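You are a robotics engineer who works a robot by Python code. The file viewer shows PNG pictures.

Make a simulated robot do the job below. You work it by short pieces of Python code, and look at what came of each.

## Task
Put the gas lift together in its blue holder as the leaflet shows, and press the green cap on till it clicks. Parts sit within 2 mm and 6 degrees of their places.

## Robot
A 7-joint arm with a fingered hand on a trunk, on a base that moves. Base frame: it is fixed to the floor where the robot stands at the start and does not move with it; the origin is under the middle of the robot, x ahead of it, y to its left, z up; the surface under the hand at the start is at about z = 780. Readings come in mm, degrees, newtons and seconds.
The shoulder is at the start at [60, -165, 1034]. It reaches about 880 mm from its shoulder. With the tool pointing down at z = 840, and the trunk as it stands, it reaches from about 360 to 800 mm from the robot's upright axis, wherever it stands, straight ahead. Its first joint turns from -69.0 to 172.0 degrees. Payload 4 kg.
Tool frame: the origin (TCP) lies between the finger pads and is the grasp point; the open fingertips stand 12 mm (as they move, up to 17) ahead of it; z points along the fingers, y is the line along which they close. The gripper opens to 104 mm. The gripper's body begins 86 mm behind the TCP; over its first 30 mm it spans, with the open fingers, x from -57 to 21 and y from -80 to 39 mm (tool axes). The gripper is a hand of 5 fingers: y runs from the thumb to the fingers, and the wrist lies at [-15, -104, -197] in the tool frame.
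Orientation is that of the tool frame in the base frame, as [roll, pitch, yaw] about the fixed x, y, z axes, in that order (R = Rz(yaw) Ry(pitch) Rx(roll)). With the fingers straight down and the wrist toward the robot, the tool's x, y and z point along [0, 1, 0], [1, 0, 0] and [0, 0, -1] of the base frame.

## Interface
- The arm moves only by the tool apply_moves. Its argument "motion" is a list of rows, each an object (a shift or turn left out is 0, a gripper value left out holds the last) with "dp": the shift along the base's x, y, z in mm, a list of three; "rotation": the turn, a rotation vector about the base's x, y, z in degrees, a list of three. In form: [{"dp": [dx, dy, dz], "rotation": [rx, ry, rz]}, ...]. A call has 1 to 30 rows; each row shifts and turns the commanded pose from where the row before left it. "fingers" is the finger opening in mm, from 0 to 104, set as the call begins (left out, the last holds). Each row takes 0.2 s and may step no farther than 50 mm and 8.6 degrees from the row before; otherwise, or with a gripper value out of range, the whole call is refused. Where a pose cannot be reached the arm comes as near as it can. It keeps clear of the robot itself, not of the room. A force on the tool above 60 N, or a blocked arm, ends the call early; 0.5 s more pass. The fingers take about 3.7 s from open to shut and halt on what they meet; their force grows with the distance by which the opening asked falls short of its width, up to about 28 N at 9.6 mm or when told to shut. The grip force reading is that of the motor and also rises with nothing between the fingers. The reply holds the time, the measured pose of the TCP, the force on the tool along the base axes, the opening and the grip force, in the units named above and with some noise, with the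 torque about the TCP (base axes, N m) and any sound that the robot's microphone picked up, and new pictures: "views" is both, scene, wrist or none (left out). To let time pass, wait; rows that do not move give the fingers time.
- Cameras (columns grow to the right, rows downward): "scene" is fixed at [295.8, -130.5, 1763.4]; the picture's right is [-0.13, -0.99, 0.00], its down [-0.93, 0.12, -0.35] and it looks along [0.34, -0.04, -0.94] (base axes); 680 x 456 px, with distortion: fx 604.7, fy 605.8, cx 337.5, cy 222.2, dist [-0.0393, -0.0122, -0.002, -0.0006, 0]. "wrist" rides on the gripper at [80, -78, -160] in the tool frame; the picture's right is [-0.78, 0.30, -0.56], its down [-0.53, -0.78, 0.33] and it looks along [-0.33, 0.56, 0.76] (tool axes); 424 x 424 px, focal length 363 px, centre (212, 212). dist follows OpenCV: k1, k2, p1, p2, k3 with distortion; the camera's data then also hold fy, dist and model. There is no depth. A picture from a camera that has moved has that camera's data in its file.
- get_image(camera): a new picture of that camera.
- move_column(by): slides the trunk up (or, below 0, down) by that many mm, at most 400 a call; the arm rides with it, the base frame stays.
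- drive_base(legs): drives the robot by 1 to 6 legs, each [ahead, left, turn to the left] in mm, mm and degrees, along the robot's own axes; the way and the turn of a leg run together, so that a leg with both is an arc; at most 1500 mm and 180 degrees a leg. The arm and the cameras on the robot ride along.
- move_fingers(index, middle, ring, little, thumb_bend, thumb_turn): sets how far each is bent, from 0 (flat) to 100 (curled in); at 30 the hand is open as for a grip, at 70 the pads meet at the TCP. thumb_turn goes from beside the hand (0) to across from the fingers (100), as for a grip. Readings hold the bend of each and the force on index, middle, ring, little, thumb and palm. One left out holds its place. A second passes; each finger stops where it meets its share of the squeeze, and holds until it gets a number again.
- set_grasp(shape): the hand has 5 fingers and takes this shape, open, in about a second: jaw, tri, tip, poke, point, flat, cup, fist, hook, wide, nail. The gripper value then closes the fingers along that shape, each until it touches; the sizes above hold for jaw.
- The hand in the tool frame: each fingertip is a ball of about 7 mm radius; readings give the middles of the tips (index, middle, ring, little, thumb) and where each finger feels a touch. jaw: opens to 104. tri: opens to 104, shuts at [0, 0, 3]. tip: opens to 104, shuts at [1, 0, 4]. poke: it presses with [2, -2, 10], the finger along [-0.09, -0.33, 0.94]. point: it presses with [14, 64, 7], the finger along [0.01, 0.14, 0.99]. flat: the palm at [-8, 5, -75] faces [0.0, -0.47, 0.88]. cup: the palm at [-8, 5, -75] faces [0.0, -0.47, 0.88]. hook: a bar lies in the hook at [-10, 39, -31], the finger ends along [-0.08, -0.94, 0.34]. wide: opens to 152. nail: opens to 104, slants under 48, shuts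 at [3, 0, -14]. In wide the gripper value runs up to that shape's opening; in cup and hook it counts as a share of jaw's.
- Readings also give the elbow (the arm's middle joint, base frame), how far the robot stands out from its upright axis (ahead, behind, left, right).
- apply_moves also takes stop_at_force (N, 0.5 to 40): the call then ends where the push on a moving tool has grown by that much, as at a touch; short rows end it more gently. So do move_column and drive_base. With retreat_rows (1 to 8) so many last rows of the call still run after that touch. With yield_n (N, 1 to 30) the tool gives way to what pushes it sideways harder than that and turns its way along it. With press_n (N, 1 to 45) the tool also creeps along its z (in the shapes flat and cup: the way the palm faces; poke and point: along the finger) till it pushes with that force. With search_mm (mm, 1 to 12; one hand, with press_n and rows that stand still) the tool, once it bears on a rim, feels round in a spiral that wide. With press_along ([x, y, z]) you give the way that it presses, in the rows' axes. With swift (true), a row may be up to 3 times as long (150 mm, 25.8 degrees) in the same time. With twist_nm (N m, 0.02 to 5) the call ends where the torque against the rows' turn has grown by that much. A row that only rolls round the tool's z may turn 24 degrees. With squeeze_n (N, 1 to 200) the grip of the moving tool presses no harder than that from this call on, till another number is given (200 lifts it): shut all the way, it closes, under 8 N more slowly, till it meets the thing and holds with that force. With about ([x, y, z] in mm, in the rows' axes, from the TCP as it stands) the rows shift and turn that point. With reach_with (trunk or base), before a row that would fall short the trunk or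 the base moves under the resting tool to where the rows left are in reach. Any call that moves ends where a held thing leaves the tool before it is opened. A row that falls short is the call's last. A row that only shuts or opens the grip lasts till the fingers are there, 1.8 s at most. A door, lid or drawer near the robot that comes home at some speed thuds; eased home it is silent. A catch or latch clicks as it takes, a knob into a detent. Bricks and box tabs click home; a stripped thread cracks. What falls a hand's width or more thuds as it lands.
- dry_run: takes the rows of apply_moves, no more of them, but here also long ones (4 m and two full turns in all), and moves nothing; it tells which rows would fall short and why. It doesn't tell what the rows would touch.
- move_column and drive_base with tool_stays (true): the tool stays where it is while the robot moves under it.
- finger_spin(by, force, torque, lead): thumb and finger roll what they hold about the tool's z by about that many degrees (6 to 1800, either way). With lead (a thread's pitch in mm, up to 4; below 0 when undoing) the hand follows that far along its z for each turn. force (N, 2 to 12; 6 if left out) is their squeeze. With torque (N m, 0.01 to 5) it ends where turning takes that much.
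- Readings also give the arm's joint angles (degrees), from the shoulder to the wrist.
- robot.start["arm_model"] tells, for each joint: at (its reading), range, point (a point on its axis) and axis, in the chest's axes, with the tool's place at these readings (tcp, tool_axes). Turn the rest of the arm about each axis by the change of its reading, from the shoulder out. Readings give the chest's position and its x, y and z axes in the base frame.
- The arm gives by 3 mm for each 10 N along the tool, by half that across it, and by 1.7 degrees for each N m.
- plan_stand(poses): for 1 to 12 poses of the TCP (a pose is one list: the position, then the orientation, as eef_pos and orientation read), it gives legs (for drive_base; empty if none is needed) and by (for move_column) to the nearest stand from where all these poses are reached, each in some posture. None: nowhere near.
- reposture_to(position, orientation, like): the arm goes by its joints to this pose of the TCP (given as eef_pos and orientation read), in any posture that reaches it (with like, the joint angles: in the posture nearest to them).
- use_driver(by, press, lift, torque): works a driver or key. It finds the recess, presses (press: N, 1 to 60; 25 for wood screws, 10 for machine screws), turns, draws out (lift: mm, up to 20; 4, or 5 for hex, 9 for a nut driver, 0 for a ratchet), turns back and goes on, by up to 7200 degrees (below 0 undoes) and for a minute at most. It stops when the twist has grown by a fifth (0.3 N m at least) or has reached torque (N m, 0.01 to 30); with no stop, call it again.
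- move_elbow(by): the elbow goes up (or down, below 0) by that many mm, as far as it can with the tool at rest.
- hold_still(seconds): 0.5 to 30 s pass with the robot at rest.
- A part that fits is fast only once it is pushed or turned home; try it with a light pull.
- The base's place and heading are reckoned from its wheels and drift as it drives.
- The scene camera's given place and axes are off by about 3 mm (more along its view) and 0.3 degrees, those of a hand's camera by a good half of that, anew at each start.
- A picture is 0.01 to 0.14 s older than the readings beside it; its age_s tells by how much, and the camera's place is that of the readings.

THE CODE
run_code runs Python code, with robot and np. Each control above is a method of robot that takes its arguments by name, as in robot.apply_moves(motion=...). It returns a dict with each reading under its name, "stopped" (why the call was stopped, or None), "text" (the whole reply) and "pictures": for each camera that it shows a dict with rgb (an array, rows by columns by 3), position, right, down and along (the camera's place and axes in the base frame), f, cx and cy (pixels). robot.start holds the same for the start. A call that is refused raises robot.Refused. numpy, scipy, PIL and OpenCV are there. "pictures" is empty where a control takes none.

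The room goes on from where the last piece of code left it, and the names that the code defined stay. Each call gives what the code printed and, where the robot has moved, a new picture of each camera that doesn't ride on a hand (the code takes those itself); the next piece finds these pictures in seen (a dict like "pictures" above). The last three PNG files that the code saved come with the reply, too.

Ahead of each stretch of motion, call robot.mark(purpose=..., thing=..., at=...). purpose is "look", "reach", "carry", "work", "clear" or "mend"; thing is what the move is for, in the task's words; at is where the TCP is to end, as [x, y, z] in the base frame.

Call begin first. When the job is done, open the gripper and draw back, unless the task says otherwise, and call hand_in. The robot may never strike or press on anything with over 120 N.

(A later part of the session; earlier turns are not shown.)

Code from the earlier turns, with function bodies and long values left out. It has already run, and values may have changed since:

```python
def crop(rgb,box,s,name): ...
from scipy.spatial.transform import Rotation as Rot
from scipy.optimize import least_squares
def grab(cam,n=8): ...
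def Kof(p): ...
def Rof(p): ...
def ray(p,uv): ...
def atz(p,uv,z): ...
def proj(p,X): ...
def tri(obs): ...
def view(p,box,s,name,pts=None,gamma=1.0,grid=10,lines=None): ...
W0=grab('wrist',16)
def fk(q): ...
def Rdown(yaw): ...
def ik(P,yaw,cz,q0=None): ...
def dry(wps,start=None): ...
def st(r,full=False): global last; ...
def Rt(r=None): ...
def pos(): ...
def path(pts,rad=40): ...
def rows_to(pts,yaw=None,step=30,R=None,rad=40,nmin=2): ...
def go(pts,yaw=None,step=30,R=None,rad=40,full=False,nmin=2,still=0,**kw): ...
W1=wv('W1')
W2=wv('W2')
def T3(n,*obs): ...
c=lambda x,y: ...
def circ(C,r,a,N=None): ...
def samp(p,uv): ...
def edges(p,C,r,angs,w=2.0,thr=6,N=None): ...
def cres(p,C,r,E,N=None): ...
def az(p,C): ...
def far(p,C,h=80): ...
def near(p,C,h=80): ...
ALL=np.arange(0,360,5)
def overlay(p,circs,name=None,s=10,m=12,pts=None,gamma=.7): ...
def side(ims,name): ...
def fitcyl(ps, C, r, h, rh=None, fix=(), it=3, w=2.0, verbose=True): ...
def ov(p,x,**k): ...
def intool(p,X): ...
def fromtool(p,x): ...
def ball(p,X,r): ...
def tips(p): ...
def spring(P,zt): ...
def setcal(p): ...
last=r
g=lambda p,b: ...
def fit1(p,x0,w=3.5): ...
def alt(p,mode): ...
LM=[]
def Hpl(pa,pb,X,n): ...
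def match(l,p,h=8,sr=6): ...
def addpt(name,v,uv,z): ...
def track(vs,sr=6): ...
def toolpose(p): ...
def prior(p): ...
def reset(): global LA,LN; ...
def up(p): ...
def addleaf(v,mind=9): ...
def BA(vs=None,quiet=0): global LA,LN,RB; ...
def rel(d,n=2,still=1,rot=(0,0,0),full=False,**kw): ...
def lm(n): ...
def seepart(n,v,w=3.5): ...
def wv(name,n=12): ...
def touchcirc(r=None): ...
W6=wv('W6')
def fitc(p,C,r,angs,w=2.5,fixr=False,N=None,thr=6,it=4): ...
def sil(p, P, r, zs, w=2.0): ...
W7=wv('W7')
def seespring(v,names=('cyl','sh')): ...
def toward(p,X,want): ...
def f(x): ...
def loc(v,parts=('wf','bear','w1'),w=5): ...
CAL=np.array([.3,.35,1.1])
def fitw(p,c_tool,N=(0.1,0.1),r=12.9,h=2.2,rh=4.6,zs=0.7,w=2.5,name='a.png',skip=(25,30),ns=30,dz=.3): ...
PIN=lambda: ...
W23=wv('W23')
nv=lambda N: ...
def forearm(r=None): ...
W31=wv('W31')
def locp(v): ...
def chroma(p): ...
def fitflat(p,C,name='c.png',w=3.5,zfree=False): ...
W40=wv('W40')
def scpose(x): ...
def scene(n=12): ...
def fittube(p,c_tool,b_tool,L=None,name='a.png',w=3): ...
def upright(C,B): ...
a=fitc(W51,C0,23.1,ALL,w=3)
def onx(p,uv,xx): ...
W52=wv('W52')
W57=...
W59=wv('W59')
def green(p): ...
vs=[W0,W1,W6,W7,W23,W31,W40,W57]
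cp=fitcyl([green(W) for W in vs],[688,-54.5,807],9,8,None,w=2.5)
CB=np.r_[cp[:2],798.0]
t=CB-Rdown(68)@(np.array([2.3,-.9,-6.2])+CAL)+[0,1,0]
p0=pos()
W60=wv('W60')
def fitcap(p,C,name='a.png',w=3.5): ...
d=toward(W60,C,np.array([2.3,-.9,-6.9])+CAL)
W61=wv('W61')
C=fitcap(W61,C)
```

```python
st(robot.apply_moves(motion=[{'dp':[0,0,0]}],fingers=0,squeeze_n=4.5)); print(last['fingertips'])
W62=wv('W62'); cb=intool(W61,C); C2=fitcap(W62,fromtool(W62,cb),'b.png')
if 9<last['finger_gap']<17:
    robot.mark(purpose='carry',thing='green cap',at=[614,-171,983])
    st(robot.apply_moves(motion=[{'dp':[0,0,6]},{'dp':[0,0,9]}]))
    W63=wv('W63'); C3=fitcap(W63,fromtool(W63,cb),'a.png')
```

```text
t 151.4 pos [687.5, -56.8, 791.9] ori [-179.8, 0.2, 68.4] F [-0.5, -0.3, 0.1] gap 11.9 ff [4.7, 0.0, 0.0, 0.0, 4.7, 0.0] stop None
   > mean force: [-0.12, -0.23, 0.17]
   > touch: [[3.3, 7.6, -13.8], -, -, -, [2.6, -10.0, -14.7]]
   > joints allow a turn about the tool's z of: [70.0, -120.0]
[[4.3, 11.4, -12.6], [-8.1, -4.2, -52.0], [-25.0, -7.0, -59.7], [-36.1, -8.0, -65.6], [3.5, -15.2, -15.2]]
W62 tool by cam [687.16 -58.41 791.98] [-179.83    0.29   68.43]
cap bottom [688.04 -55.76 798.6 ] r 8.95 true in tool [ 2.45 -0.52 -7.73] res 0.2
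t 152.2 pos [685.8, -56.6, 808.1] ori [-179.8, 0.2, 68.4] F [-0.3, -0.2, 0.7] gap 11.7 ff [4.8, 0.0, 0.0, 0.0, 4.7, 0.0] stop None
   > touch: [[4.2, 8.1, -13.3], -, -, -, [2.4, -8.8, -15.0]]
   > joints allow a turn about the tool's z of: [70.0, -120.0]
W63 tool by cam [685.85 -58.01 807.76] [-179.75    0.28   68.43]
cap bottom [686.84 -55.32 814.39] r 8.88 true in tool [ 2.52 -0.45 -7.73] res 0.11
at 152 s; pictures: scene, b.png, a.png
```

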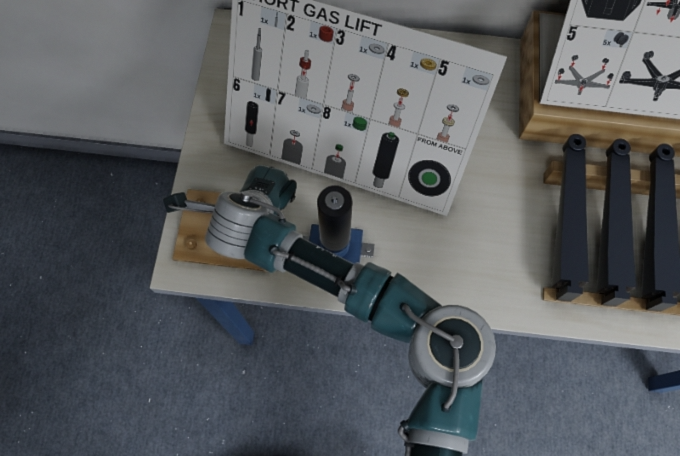

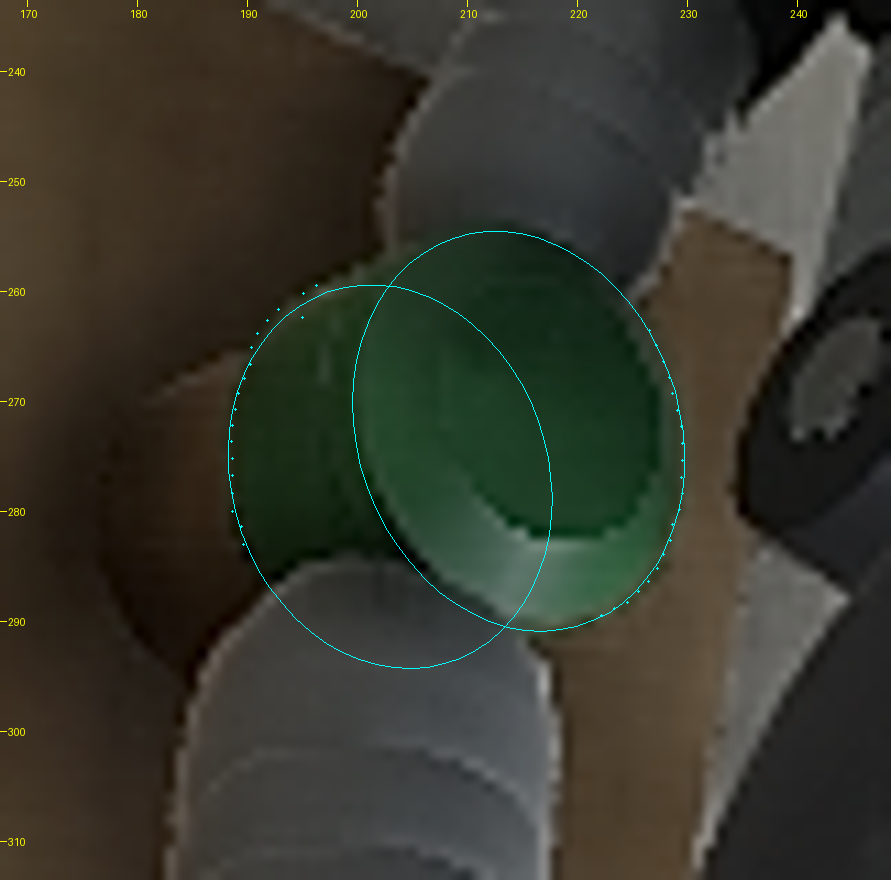

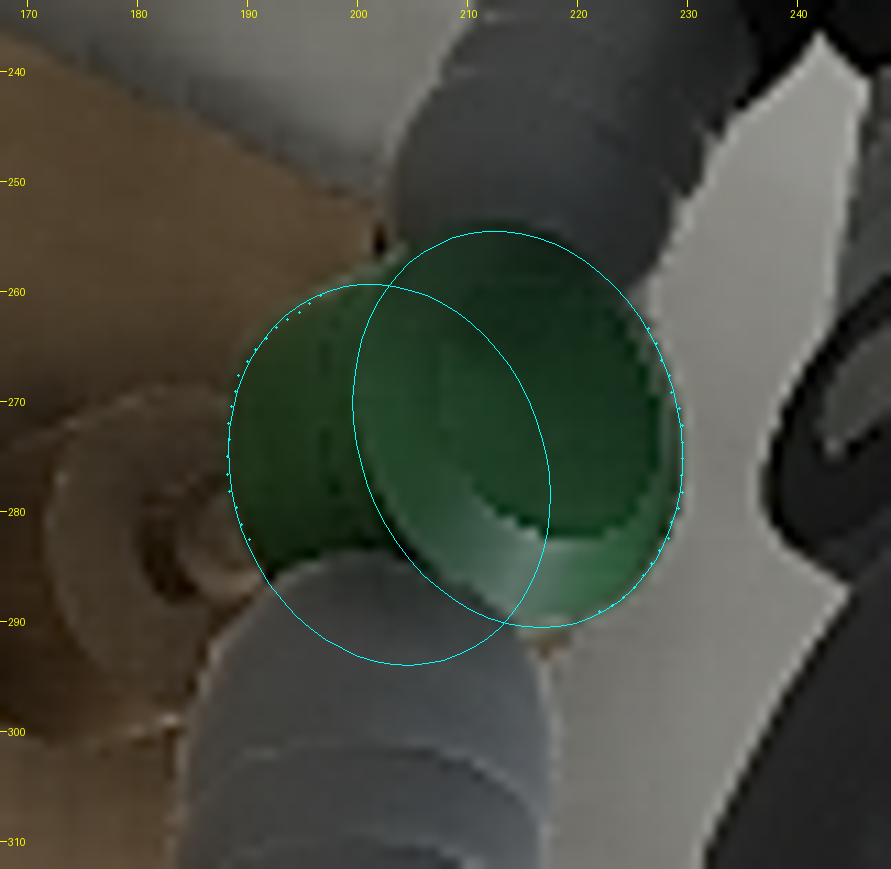

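```python
cb=np.array([2.95,-.35,-6.63])
tgt=PIN()-Rdown(100)@cb+[0,0,6]+[0,1.3,0]; print(tgt)
p0=pos()
go([p0+[0,0,130],[672,-75,1022],[tgt[0],tgt[1],1025],tgt],yaw=100,step=30,rad=35,still=2)
W64=wv('W64'); locp('W64'); C=fitcap(W64,fromtool(W64,cb),'a.png'); print('pin-cap',PIN()-C,PIN()-fromtool(W64,cb))
a2=fitc(W64,a[0],a[1],az(W64,a[0])+np.r_[60:100:3,260:300:3],w=2,fixr=True); print(a[0],a2[0])
view(W64,(110,225,250,345),8,'b.png',gamma=.6,pts=np.vstack([proj(W64,circ(PIN(),2.5,ALL[::3])),proj(W64,circ(a[0],a[1],ALL))]))
```

```text
[ 613.36 -171.76  993.31]
t 156.0 pos [615.0, -173.4, 991.6] ori [179.9, -0.3, 99.7] F [-0.4, -0.1, 0.1] gap 12.3 ff [5.3, 0.1, 0.1, 0.0, 5.3, 0.1] stop None
   > mean force: [-0.04, 0.43, -0.35]
   > touch: [[4.1, 6.5, -14.3], -, -, -, [2.1, -9.4, -15.6]]
   > joints allow a turn about the tool's z of: [130.0, -110.0]
W64 tool by cam [ 615.19 -174.67  992.15] [179.88  -0.15  99.84]
{'W64': 66} W64 [ 0.17  0.32 -0.17 -0.16 -0.02  0.11] tool-eef [-0.11 -1.18  0.21] mount [-0.09  0.08  0.01] res px 0.02 0.13 pin [ 612.5  -170.24  993.95]
cap bottom [ 614.4  -172.5   998.45] r 9.61 true in tool [ 1.85 -0.48 -7.73] res 0.21
pin-cap [-1.9   2.26 -4.5 ] [-1.55  1.51 -4.5 ]
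[ 612.09 -170.19  984.  ] [ 611.19 -169.54  984.  ]
at 156 s; pictures: scene, a.png, b.png
```

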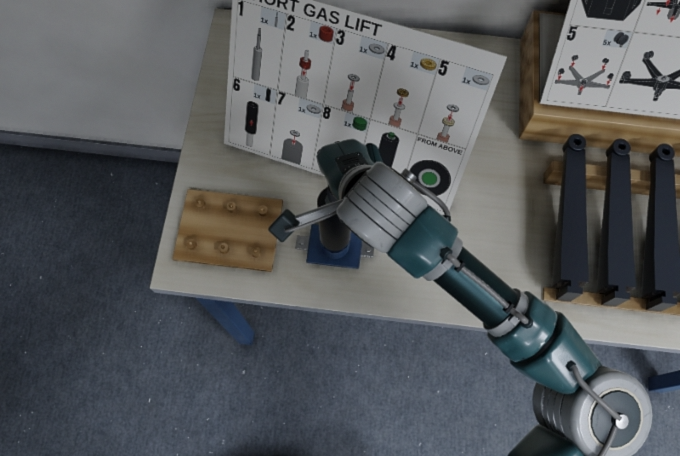

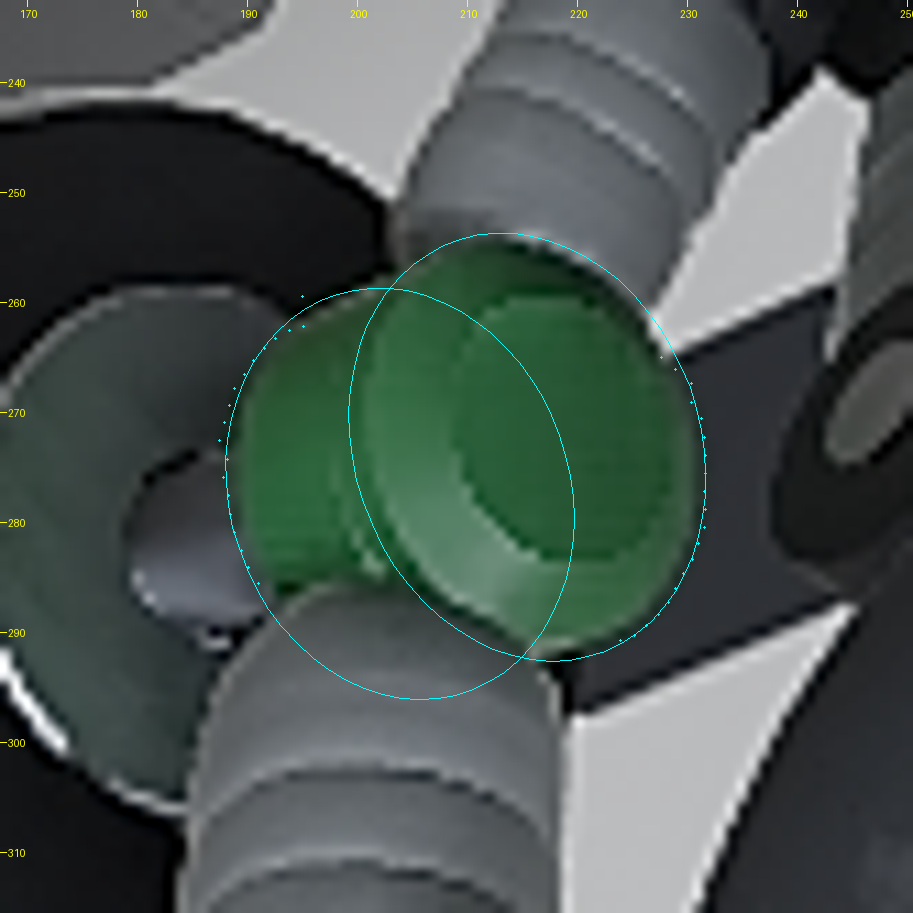

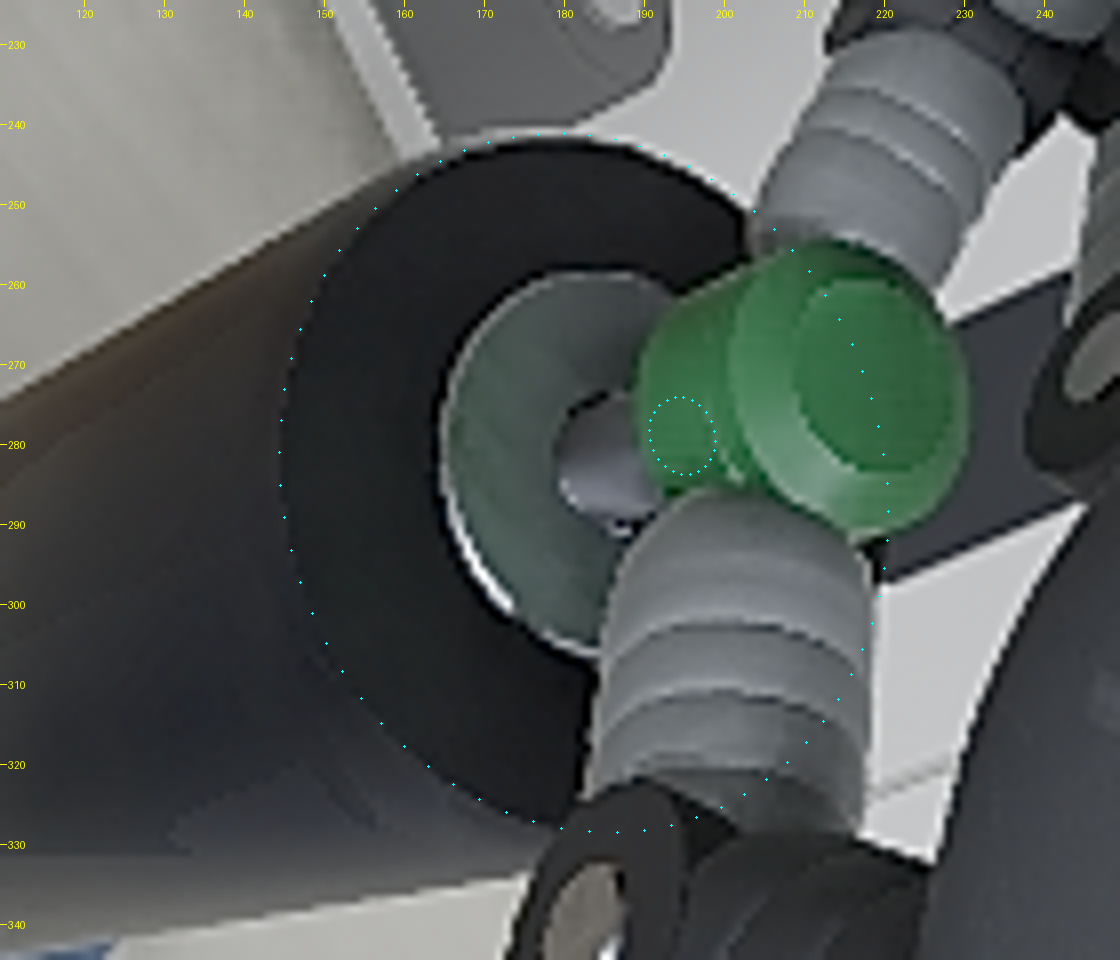

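```python
cb=np.array([2.6,-.5,-6.63])
rel([-1.5,1.8,-2],n=2,still=1,stop_at_force=2)
W65=wv('W65'); locp('W65'); e=PIN()-fromtool(W65,cb); print('pin-cap',e)
if np.linalg.norm(e[:2])<1.2:
    st(robot.apply_moves(motion=[{'dp':[e[0]*.8,e[1]*.8,-1]}]+[{'dp':[0,0,-1.5]}]*7,stop_at_force=3.5),True)
    W66=wv('W66'); locp('W66'); print('pin-cap',PIN()-fromtool(W66,cb))
    view(W66,(130,215,270,345),8,'b.png',gamma=.6)
```

```text
t 156.7 pos [612.3, -170.8, 989.7] ori [179.8, -0.3, 99.8] F [0.3, -0.9, -0.3] gap 12.4 ff [5.4, 0.0, 0.0, 0.0, 5.4, 0.1] stop None
   > touch: [[3.7, 7.7, -13.8], -, -, -, [1.9, -9.9, -15.6]]
   > joints allow a turn about the tool's z of: [130.0, -110.0]
W65 tool by cam [ 612.84 -173.17  989.27] [179.79  -0.08  99.81]
{'W65': 64} W65 [ 0.59  0.26  0.39  0.02 -0.06  0.03] tool-eef [ 1.11 -1.89 -0.14] mount [-0.09  0.08  0.01] res px 0.02 0.13 pin [ 612.48 -170.24  993.94]
pin-cap [ 0.03 -0.01 -2.25]
time: 158.5
eef_pos: [612.5, -171.4, 980.2]
orientation: [179.8, -0.3, 99.7]
force: [0.7, 0.0, 0.4]
moment: [0.02, -0.03, -0.02]
finger_gap: 12.7
finger_force: 4.9
shape: nail
bend: [74.0, 99.0, 100.0, 100.0, 50.0, 100.0]
finger forces: [5.6, 0.1, 0.0, 0.0, 5.5, 0.0]
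fingertips: [[2.8, 11.9, -14.1], [-9.2, -3.2, -55.9], [-25.2, -4.7, -63.7], [-37.1, -5.9, -67.2], [2.3, -15.1, -14.9]]
touch: [[4.8, 7.2, -14.8], -, -, -, [1.4, -10.3, -15.6]]
joint angles: [99.5, 49.9, -78.6, 95.6, 76.0, -77.7, 36.6]
elbow: [287.2, -412.6, 1078.8]
joints allow a turn about the tool's z of: [140.0, -110.0]
trunk travel left (down, up): [-530.0, 380.0]
robot x, y, heading: [2.2, -0.6, 0.1]
stands out: [668.0, 240.0, 240.0, 489.0]
chest position: [2.9, -3.0, 1036.3]
chest axes: [[1.0, 0.0, -0.0027], [0.0, 1.0, 0.0029], [0.0027, -0.0029, 1.0]]
W66 tool by cam [ 612.79 -173.83  978.88] [179.84  -0.17  99.83]
{'W66': 61} W66 [0.81 0.81 1.02 0.   0.02 0.  ] tool-eef [ 1.14 -1.66 -0.26] mount [-0.08  0.08  0.01] res px 0.02 0.13 pin [ 612.46 -170.25  993.94]
pin-cap [-0.23  0.36  7.37]
at 159 s; pictures: scene, b.png
```

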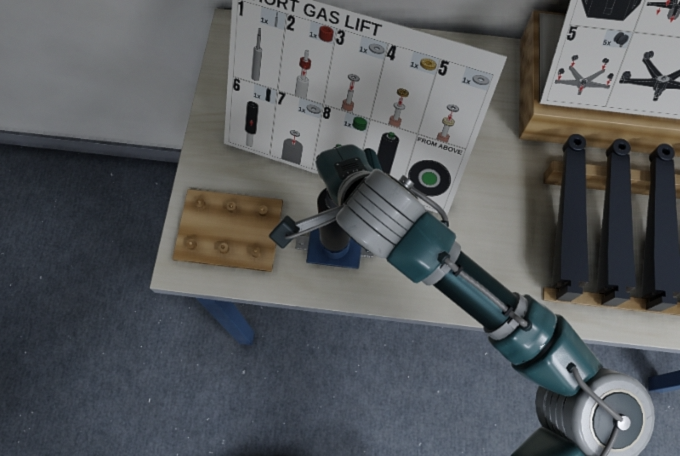

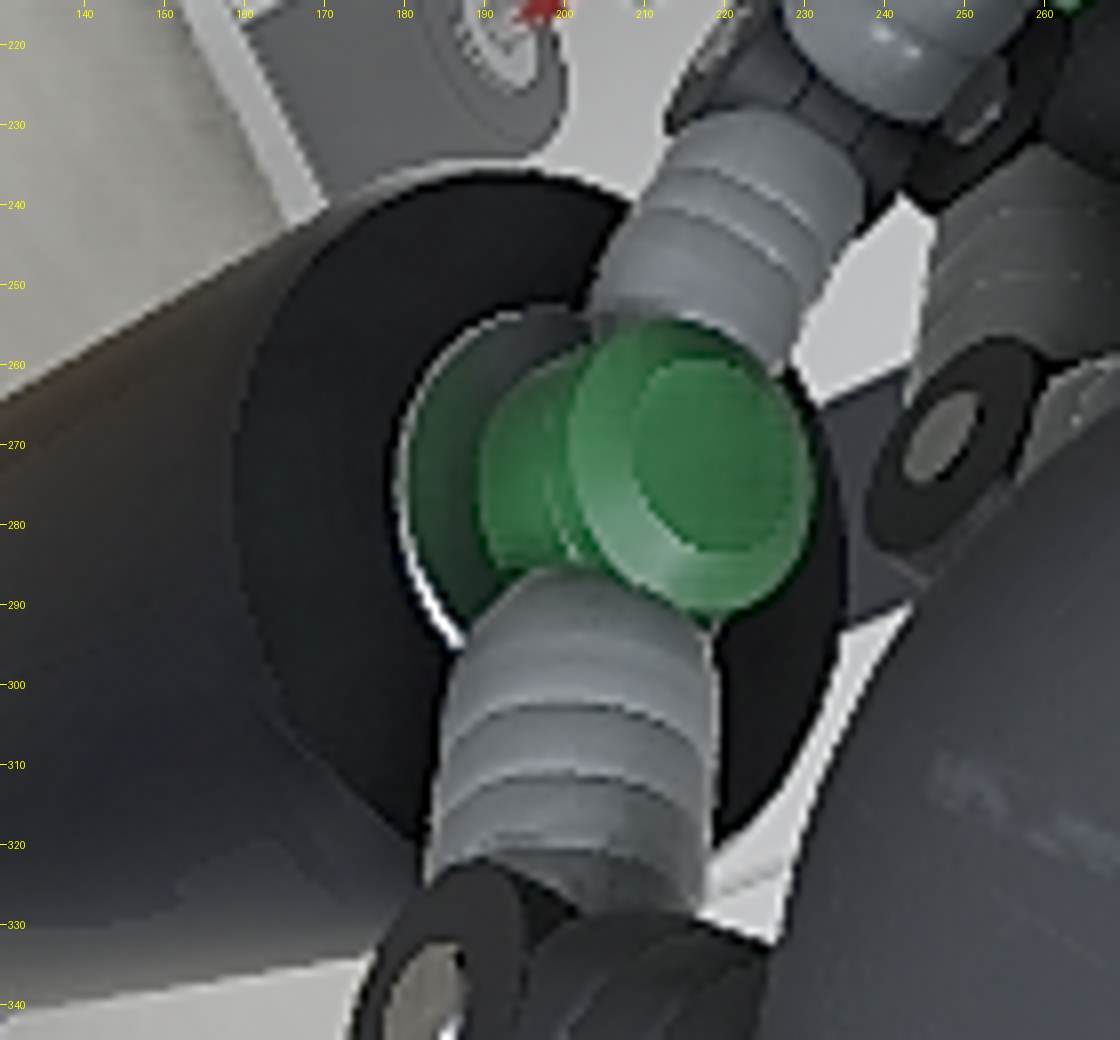

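```python
robot.mark(purpose='clear',thing='green cap',at=[614,-171,1022])
st(robot.apply_moves(motion=[{'dp':[0,0,0]}],fingers=30))
W67=wv('W67'); locp('W67'); view(W67,(150,225,250,335),8,'b.png',gamma=.6)
rel([1,.7,42],n=3,still=0)
robot.mark(purpose='work',thing='green cap',at=[614,-171,1008])
st(robot.set_grasp(shape='poke'),True)
W68=wv('W68'); locp('W68')
def captop(p,z=999.3):
    a=fitc(p,np.r_[PIN()[:2],z],6,near(p,PIN(),150),w=2.5,thr=3); o,v=ray(p,proj(p,a[0])[0]); s_=((PIN()-o)[:2]@v[:2])/(v[:2]@v[:2]); X=o+s_*v; print('cap top on axis',X,'r',a[1].round(2),'res',a[3].round(2)); return X
captop(W67); CT=captop(W68)
view(W68,(110,190,290,370),6,'a.png',gamma=.6,pts=np.vstack([tips(W68),proj(W68,circ(CT,6,ALL[::2]))])); print(intool(W68,CT)-CAL)
```

```text
t 160.1 pos [612.3, -171.1, 978.5] ori [179.8, -0.3, 99.8] F [0.3, 1.0, -0.7] gap 31.5 ff [0.0, 0.0, 0.0, 0.0, 0.0, 0.1] stop None
   > mean force: [0.15, 0.21, 0.82]
   > joints allow a turn about the tool's z of: [140.0, -110.0]
W67 tool by cam [ 614.8  -172.04  979.14] [179.82  -0.22  99.73]
{'W67': 61} W67 [-1.02 -0.6   0.23 -0.03 -0.01 -0.09] tool-eef [ 1.37 -1.61  0.84] mount [-0.08  0.08  0.01] res px 0.02 0.13 pin [ 612.47 -170.23  993.92]
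t 161.3 pos [614.4, -172.1, 1020.9] ori [179.8, -0.3, 99.8] F [0.1, 0.0, -1.0] gap 30.3 ff [0.1, 0.1, 0.0, 0.0, 0.0, 0.1] stop None
   > joints allow a turn about the tool's z of: [130.0, -100.0]
time: 162.9
eef_pos: [614.2, -172.2, 1020.5]
orientation: [179.8, -0.3, 99.7]
force: [0.3, 0.4, 0.6]
moment: [0.0, 0.0, 0.03]
finger_gap: 0.0
finger_force: 0.0
shape: poke
bend: [66.0, 90.0, 92.0, 92.0, 100.0, 96.0]
finger forces: [0.1, 0.1, 0.0, 0.1, 0.0, 0.0]
fingertips: [[1.4, 5.5, 3.8], [-9.4, -3.8, -42.2], [-25.9, -6.8, -50.9], [-38.6, -8.0, -55.2], [10.2, 0.5, -38.8]]
joint angles: [102.8, 47.8, -76.5, 92.0, 78.4, -81.8, 34.5]
elbow: [295.0, -404.5, 1093.3]
trunk travel left (down, up): [-530.0, 380.0]
robot x, y, heading: [2.2, -0.6, 0.1]
stands out: [661.0, 240.0, 240.0, 481.0]
chest position: [2.9, -3.0, 1036.3]
chest axes: [[1.0, 0.0, -0.0027], [0.0, 1.0, 0.0029], [0.0027, -0.0029, 1.0]]
W68 tool by cam [ 614.49 -172.12 1020.38] [179.83  -0.17  99.82]
{'W68': 71} W68 [-0.2  -0.36  0.31  0.01  0.02  0.01] tool-eef [ 0.14 -0.3   0.23] mount [-0.09  0.08  0.01] res px 0.02 0.13 pin [ 612.47 -170.22  993.93]
cap top on axis [ 612.74 -169.84 1000.76] r 6.07 res 0.12
cap top on axis [ 612.66 -169.96 1000.36] r 5.98 res 0.2
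[ 2.44 -1.64 19.27]
at 163 s; pictures: scene, b.png, a.png
```

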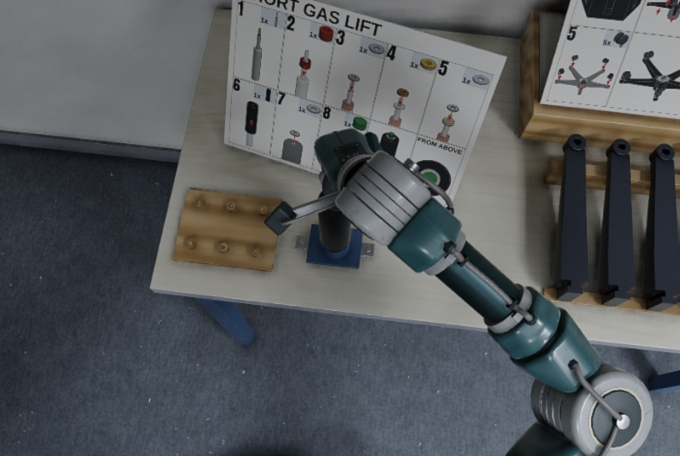

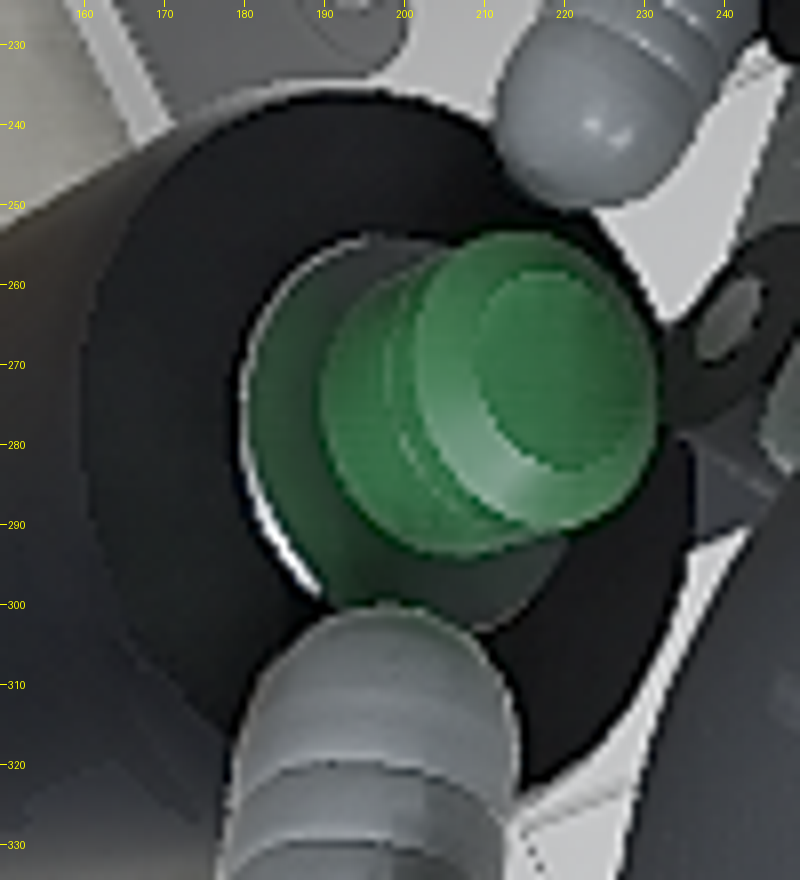

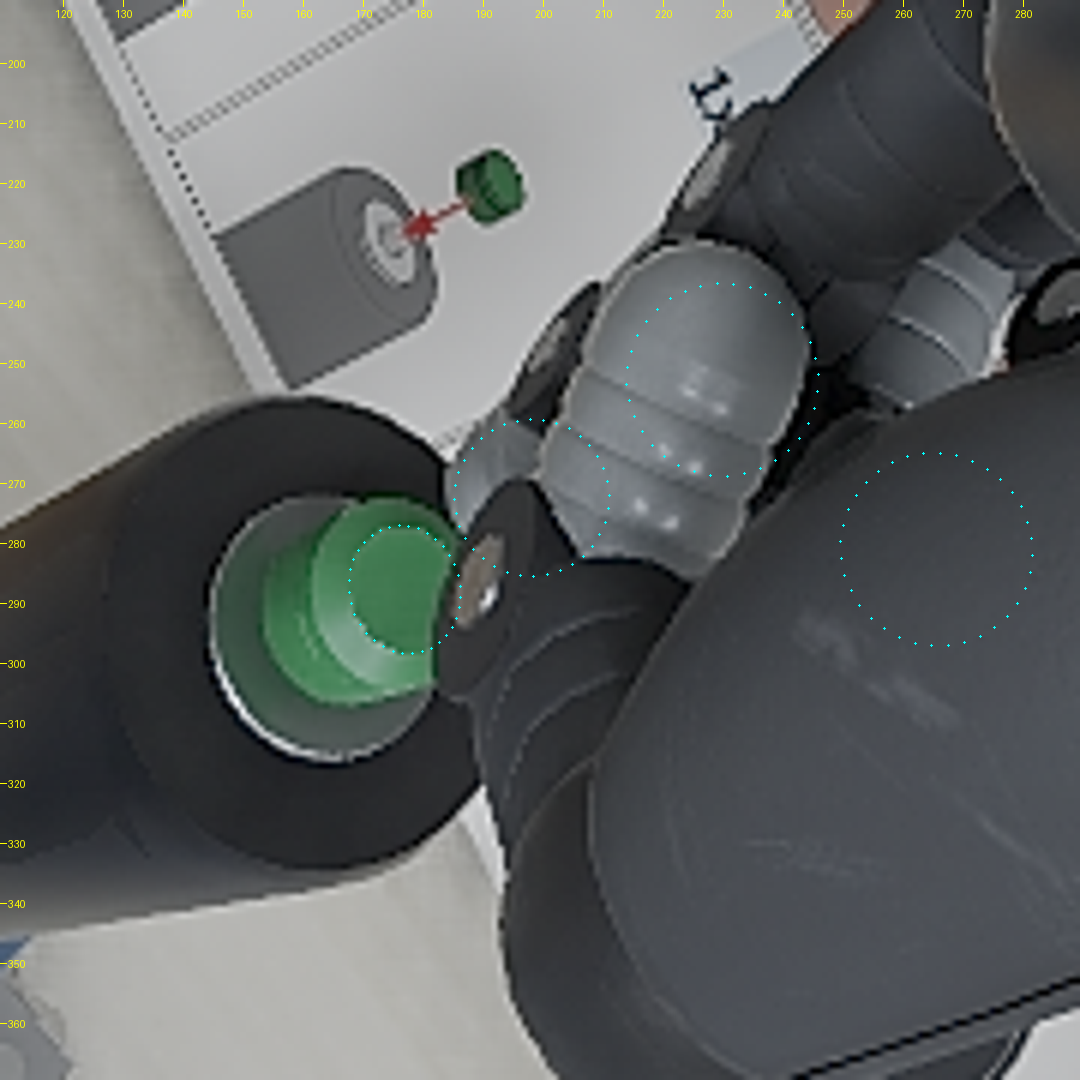

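```python
d=toward(W68,CT,np.array([2,4,14])+CAL); print(d)
st(robot.apply_moves(motion=[{'dp':[d[0]*.5,d[1]*.5,d[2]*.4]},{'dp':[d[0]*.5,d[1]*.5,d[2]*.6]}]+[{'dp':[0,0,-1.5]}]*6,stop_at_force=4),True)
W69=wv('W69'); locp('W69'); print(intool(W69,CT)-CAL)
view(W69,(130,210,270,350),7,'a.png',gamma=.6)
```

```text
[-5.62 -0.51 -5.28]
time: 164.7
eef_pos: [609.4, -171.6, 1014.0]
orientation: [179.8, -0.3, 99.7]
force: [0.6, 0.5, 1.4]
moment: [0.02, -0.01, 0.01]
finger_gap: 0.0
finger_force: 0.1
shape: poke
bend: [71.0, 93.0, 95.0, 96.0, 100.0, 100.0]
finger forces: [2.2, 0.0, 0.0, 0.0, 0.0, 0.0]
fingertips: [[1.7, 1.1, 2.7], [-8.6, -4.6, -47.0], [-24.8, -7.3, -55.1], [-38.0, -8.7, -61.7], [6.3, -2.6, -41.5]]
touch: [[4.7, 3.6, 11.0], -, -, -, -]
joint angles: [101.9, 48.9, -76.3, 93.9, 77.9, -81.4, 35.5]
elbow: [291.5, -408.7, 1088.5]
joints allow a turn about the tool's z of: [130.0, -110.0]
trunk travel left (down, up): [-531.0, 379.0]
robot x, y, heading: [2.2, -0.6, 0.1]
stands out: [654.0, 240.0, 240.0, 485.0]
chest position: [2.7, -2.9, 1036.3]
chest axes: [[1.0, 0.0, -0.0025], [0.0, 1.0, 0.0028], [0.0025, -0.0028, 1.0]]
stopped in row 7: the force on the tool changed by as much as was asked; the commanded pose now lies on the row's line, as far along as the tool got
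W69 tool by cam [ 608.61 -173.57 1013.38] [179.78  -0.15  99.62]
{'W69': 69} W69 [ 0.31  0.39 -0.33  0.13 -0.08 -0.12] tool-eef [-0.24 -1.16 -0.98] mount [-0.08  0.08  0.01] res px 0.02 0.13 pin [ 612.47 -170.23  993.92]
[ 1.82  3.53 11.57]
at 165 s; pictures: scene, a.png
```

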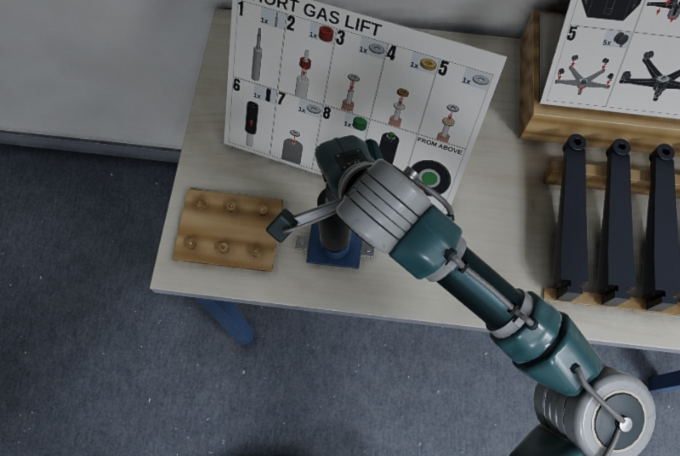

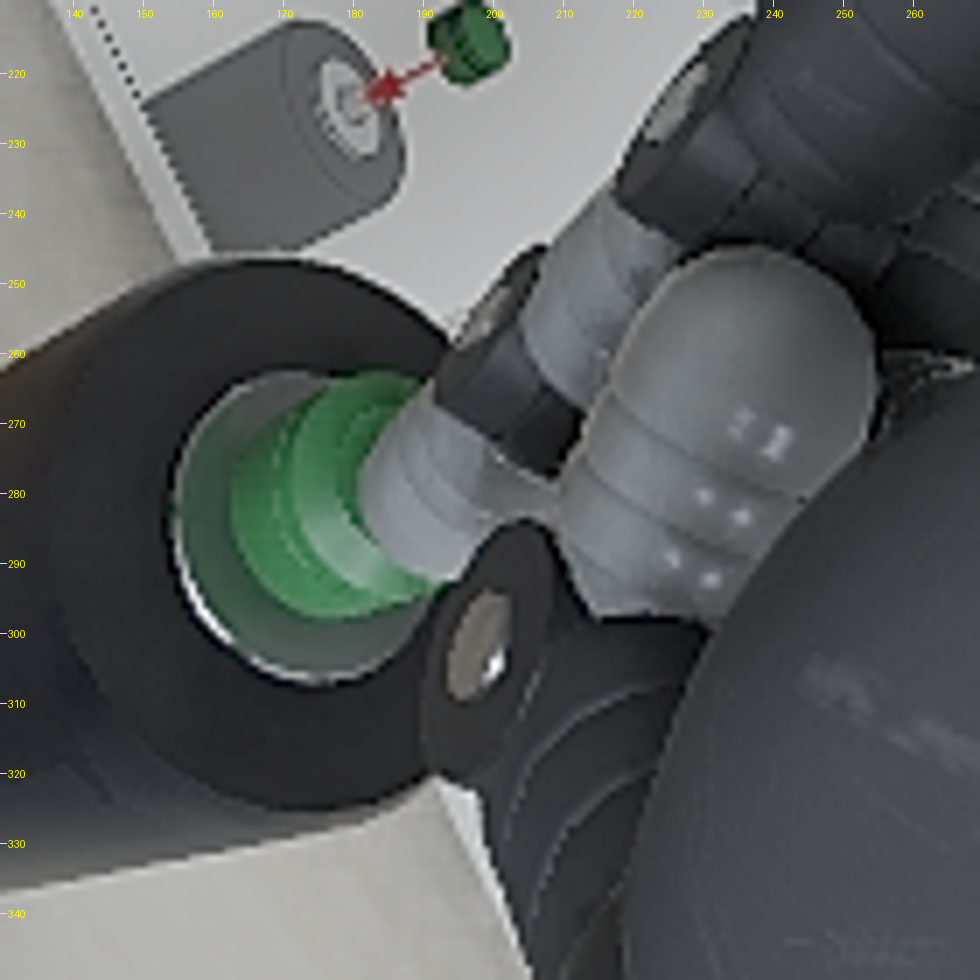

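```python
st(robot.apply_moves(motion=[{'dp':[0,0,0]}]*6,press_n=20,press_along=[0,0,-1]),True)
W70=wv('W70'); locp('W70')
view(W70,(130,210,270,350),7,'a.png',gamma=.6)
```

```text
time: 166.2
eef_pos: [609.5, -170.9, 1010.6]
orientation: [178.8, -0.6, 99.9]
force: [1.7, -0.1, 18.2]
mean force: [1.56, -0.3, 13.04]
moment: [0.09, -0.01, -0.01]
finger_gap: 0.0
finger_force: 0.0
shape: poke
bend: [71.0, 93.0, 95.0, 96.0, 100.0, 100.0]
finger forces: [18.4, 0.0, 0.0, 0.0, 0.1, 0.1]
fingertips: [[2.3, -2.7, 2.5], [-8.6, -4.6, -47.0], [-24.8, -7.3, -55.1], [-38.0, -8.7, -61.7], [6.0, -3.6, -40.8]]
touch: [[4.6, 0.6, 9.1], -, -, -, -]
joint angles: [101.0, 49.2, -76.2, 94.4, 77.1, -80.2, 35.8]
elbow: [287.4, -411.5, 1088.1]
joints allow a turn about the tool's z of: [130.0, -110.0]
trunk travel left (down, up): [-531.0, 379.0]
robot x, y, heading: [2.2, -0.6, 0.1]
stands out: [654.0, 240.0, 240.0, 486.0]
chest position: [1.0, -2.4, 1036.0]
chest axes: [[1.0, 0.0, -0.0007], [0.0, 1.0, 0.0022], [0.0007, -0.0022, 1.0]]
heard: snap
W70 tool by cam [ 609.69 -172.22 1010.28] [178.85  -0.5   99.79]
{'W70': 70} W70 [ 0.41  0.21 -0.55 -0.   -0.02 -0.05] tool-eef [ 0.58 -1.1  -0.89] mount [-0.08  0.08  0.01] res px 0.02 0.13 pin [ 612.46 -170.24  993.93]
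at 166 s; pictures: scene, a.png
```

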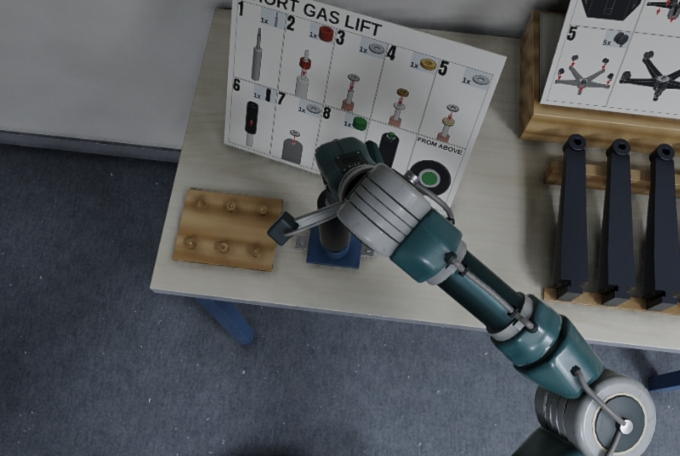

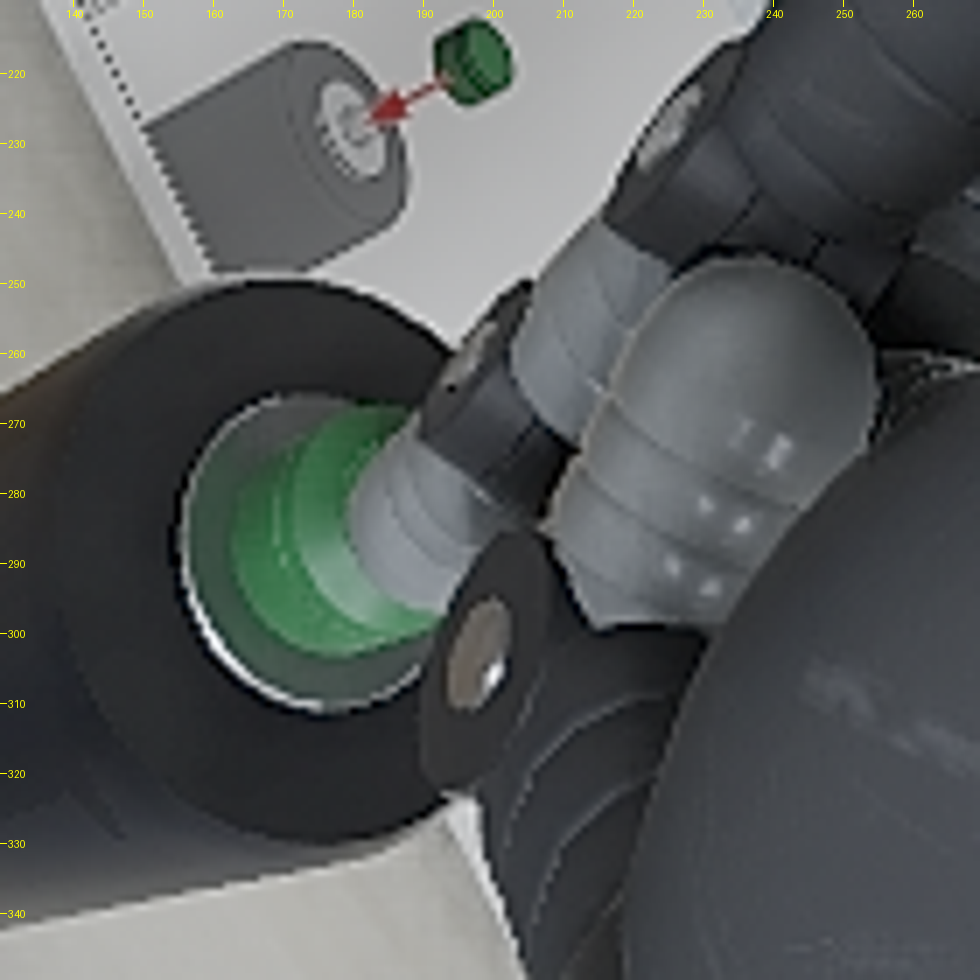

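```python
robot.mark(purpose='work',thing='green cap',at=[613,-172,982])
go([pos()+[0,0,10],[613,-171.3,1028]],yaw=100,step=10,rad=8,nmin=3)
st(robot.set_grasp(shape='nail'))
W71=wv('W71'); locp('W71'); CT2=captop(W71)
view(W71,(110,230,230,350),8,'a.png',gamma=.6,pts=proj(W71,circ(CT2,6,ALL[::2])))
```

```text
t 167.2 pos [611.4, -171.7, 1016.2] ori [-178.9, 0.3, 99.8] F [0.1, 0.8, 1.0] gap 0.0 ff [0.0, 0.1, 0.0, 0.0, 0.0, 0.0] stop None
   > joints allow a turn about the tool's z of: [130.0, -100.0]
t 168.1 pos [611.7, -171.7, 1016.3] ori [-178.9, 0.3, 99.8] F [0.6, -0.4, 0.3] gap 99.2 ff [0.0, 0.0, 0.1, 0.0, 0.0, 0.0] stop None
W71 tool by cam [ 613.7  -173.14 1014.79] [-178.98    0.31   99.87]
{'W71': 69} W71 [-0.92  0.23  0.27 -0.01 -0.02 -0.02] tool-eef [ 1.02 -1.2  -1.27] mount [-0.09  0.07  0.01] res px 0.019 0.13 pin [ 612.46 -170.25  993.9 ]
cap top on axis [ 612.38 -170.36  998.91] r 5.97 res 0.11
at 168 s; pictures: scene, a.png
```

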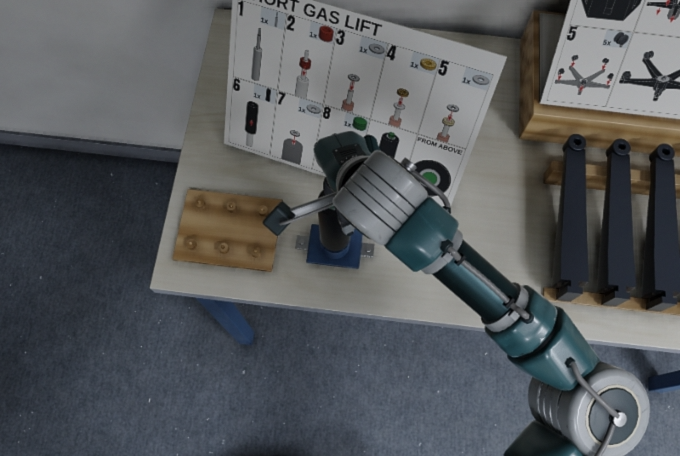

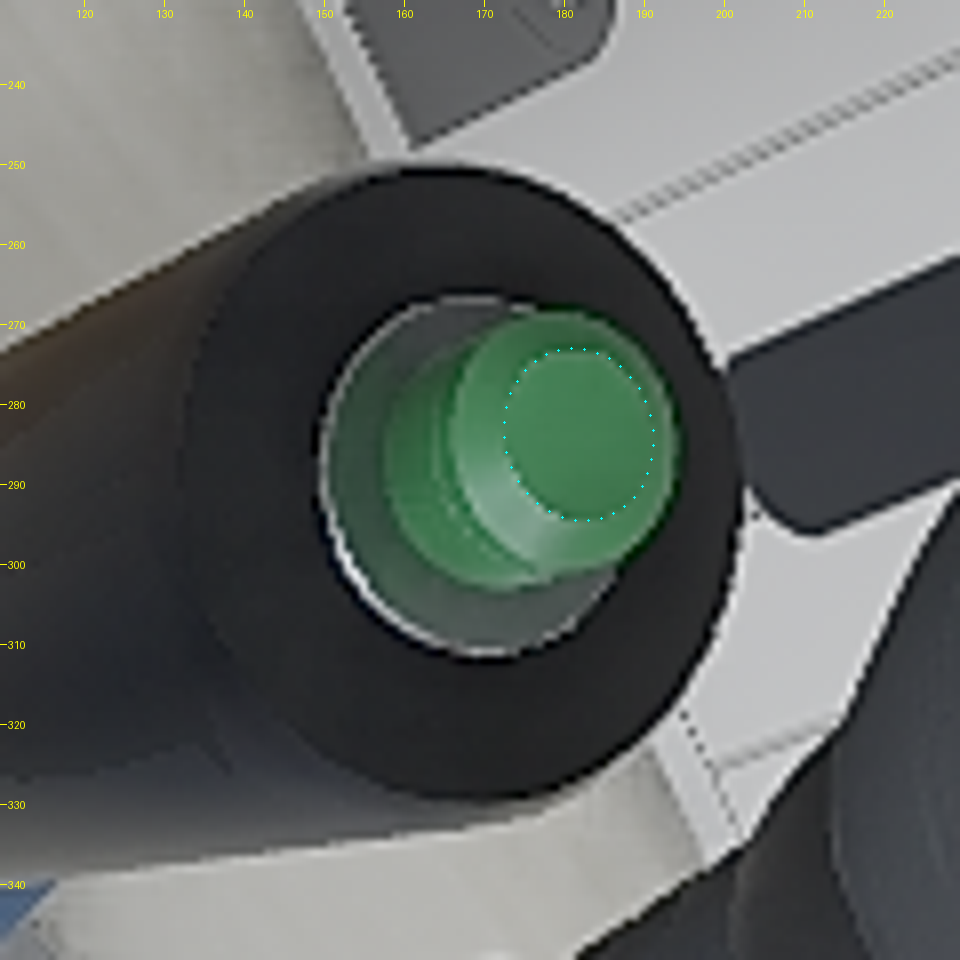

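```python
CBh=CT2-[0,0,12.3]
d=toward(W71,CBh,np.array([2.6,-.5,-5.0])); rv=np.degrees(Rot.from_matrix(Rdown(100)@Rt().T).as_rotvec()); print(d,rv)
rows=[{'dp':[d[0]/12,d[1]/12,-1.3],'rotation':list(rv/12)}]*12+[{'dp':[0,0,(d[2]+15.6)/4]}]*4+[{'dp':[0,0,0]}]
st(robot.apply_moves(motion=rows,fingers=27,stop_at_force=3))
W72=wv('W72'); locp('W72'); e=toward(W72,CBh,np.array([2.6,-.5,-5.6])); print(e)
if np.linalg.norm(e)<3:
    st(robot.apply_moves(motion=[{'dp':list(map(float,e))}]+[{'dp':[0,0,0]}]*6,fingers=0,squeeze_n=3))
    st(robot.apply_moves(motion=[{'dp':[0,0,.8]}]*5,stop_at_force=2))
    W73=wv('W73'); locp('W73'); captop(W73)
    view(W73,(150,225,250,335),8,'a.png',gamma=.6)
```

```text
[  0.51   0.02 -33.41] [ 0.48 -1.03  0.2 ]
t 171.7 pos [610.6, -171.7, 982.0] ori [-179.9, -0.2, 99.9] F [-0.6, 0.5, -0.5] gap 26.7 ff [0.1, 0.1, 0.0, 0.0, 0.0, 0.1] stop None
   > joints allow a turn about the tool's z of: [140.0, -110.0]
W72 tool by cam [ 612.29 -173.53  980.41] [-179.97   -0.03   99.8 ]
{'W72': 61} W72 [-0.3   0.2   0.92 -0.04  0.01 -0.03] tool-eef [ 1.29 -1.76 -0.67] mount [-0.09  0.07  0.01] res px 0.02 0.13 pin [ 612.46 -170.24  993.9 ]
[ 1.42  0.62 -0.32]
t 173.3 pos [613.4, -170.9, 981.9] ori [-180.0, -0.2, 100.0] F [1.0, 0.3, 0.9] gap 11.9 ff [5.5, 0.1, 0.1, 0.1, 3.8, 0.0] stop None
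   > mean force: [0.3, 0.11, 0.59]
   > touch: [[4.3, 5.0, -11.9], -, -, -, [3.5, -12.0, -14.6]]
   > joints allow a turn about the tool's z of: [140.0, -110.0]
t 174.8 pos [613.6, -170.1, 981.9] ori [-180.0, -0.2, 100.0] F [0.7, -1.2, 0.2] gap 11.2 ff [3.7, 0.1, 0.0, 0.0, 3.1, 0.1] stop stopped in row 5: the force on the tool changed by as much as was asked; the commanded pose now lies on the row's line, as far along as the tool got
   > touch: [[3.3, 5.7, -13.9], -, -, -, [3.1, -12.3, -14.8]]
   > joints allow a turn about the tool's z of: [140.0, -110.0]
   > stopped in row 5: the force on the tool changed by as much as was asked; the commanded pose now lies on the row's line, as far along as the tool got
W73 tool by cam [ 613.55 -172.    981.41] [-179.98    0.1    99.87]
{'W73': 61} W73 [ 0.14 -0.7   0.19  0.04 -0.02  0.07] tool-eef [ 0.16 -2.43 -0.33] mount [-0.09  0.07  0.01] res px 0.019 0.13 pin [ 612.46 -170.23  993.9 ]
cap top on axis [ 612.02 -170.84  999.28] r 6.83 res 0.31
at 175 s; pictures: scene, a.png
```

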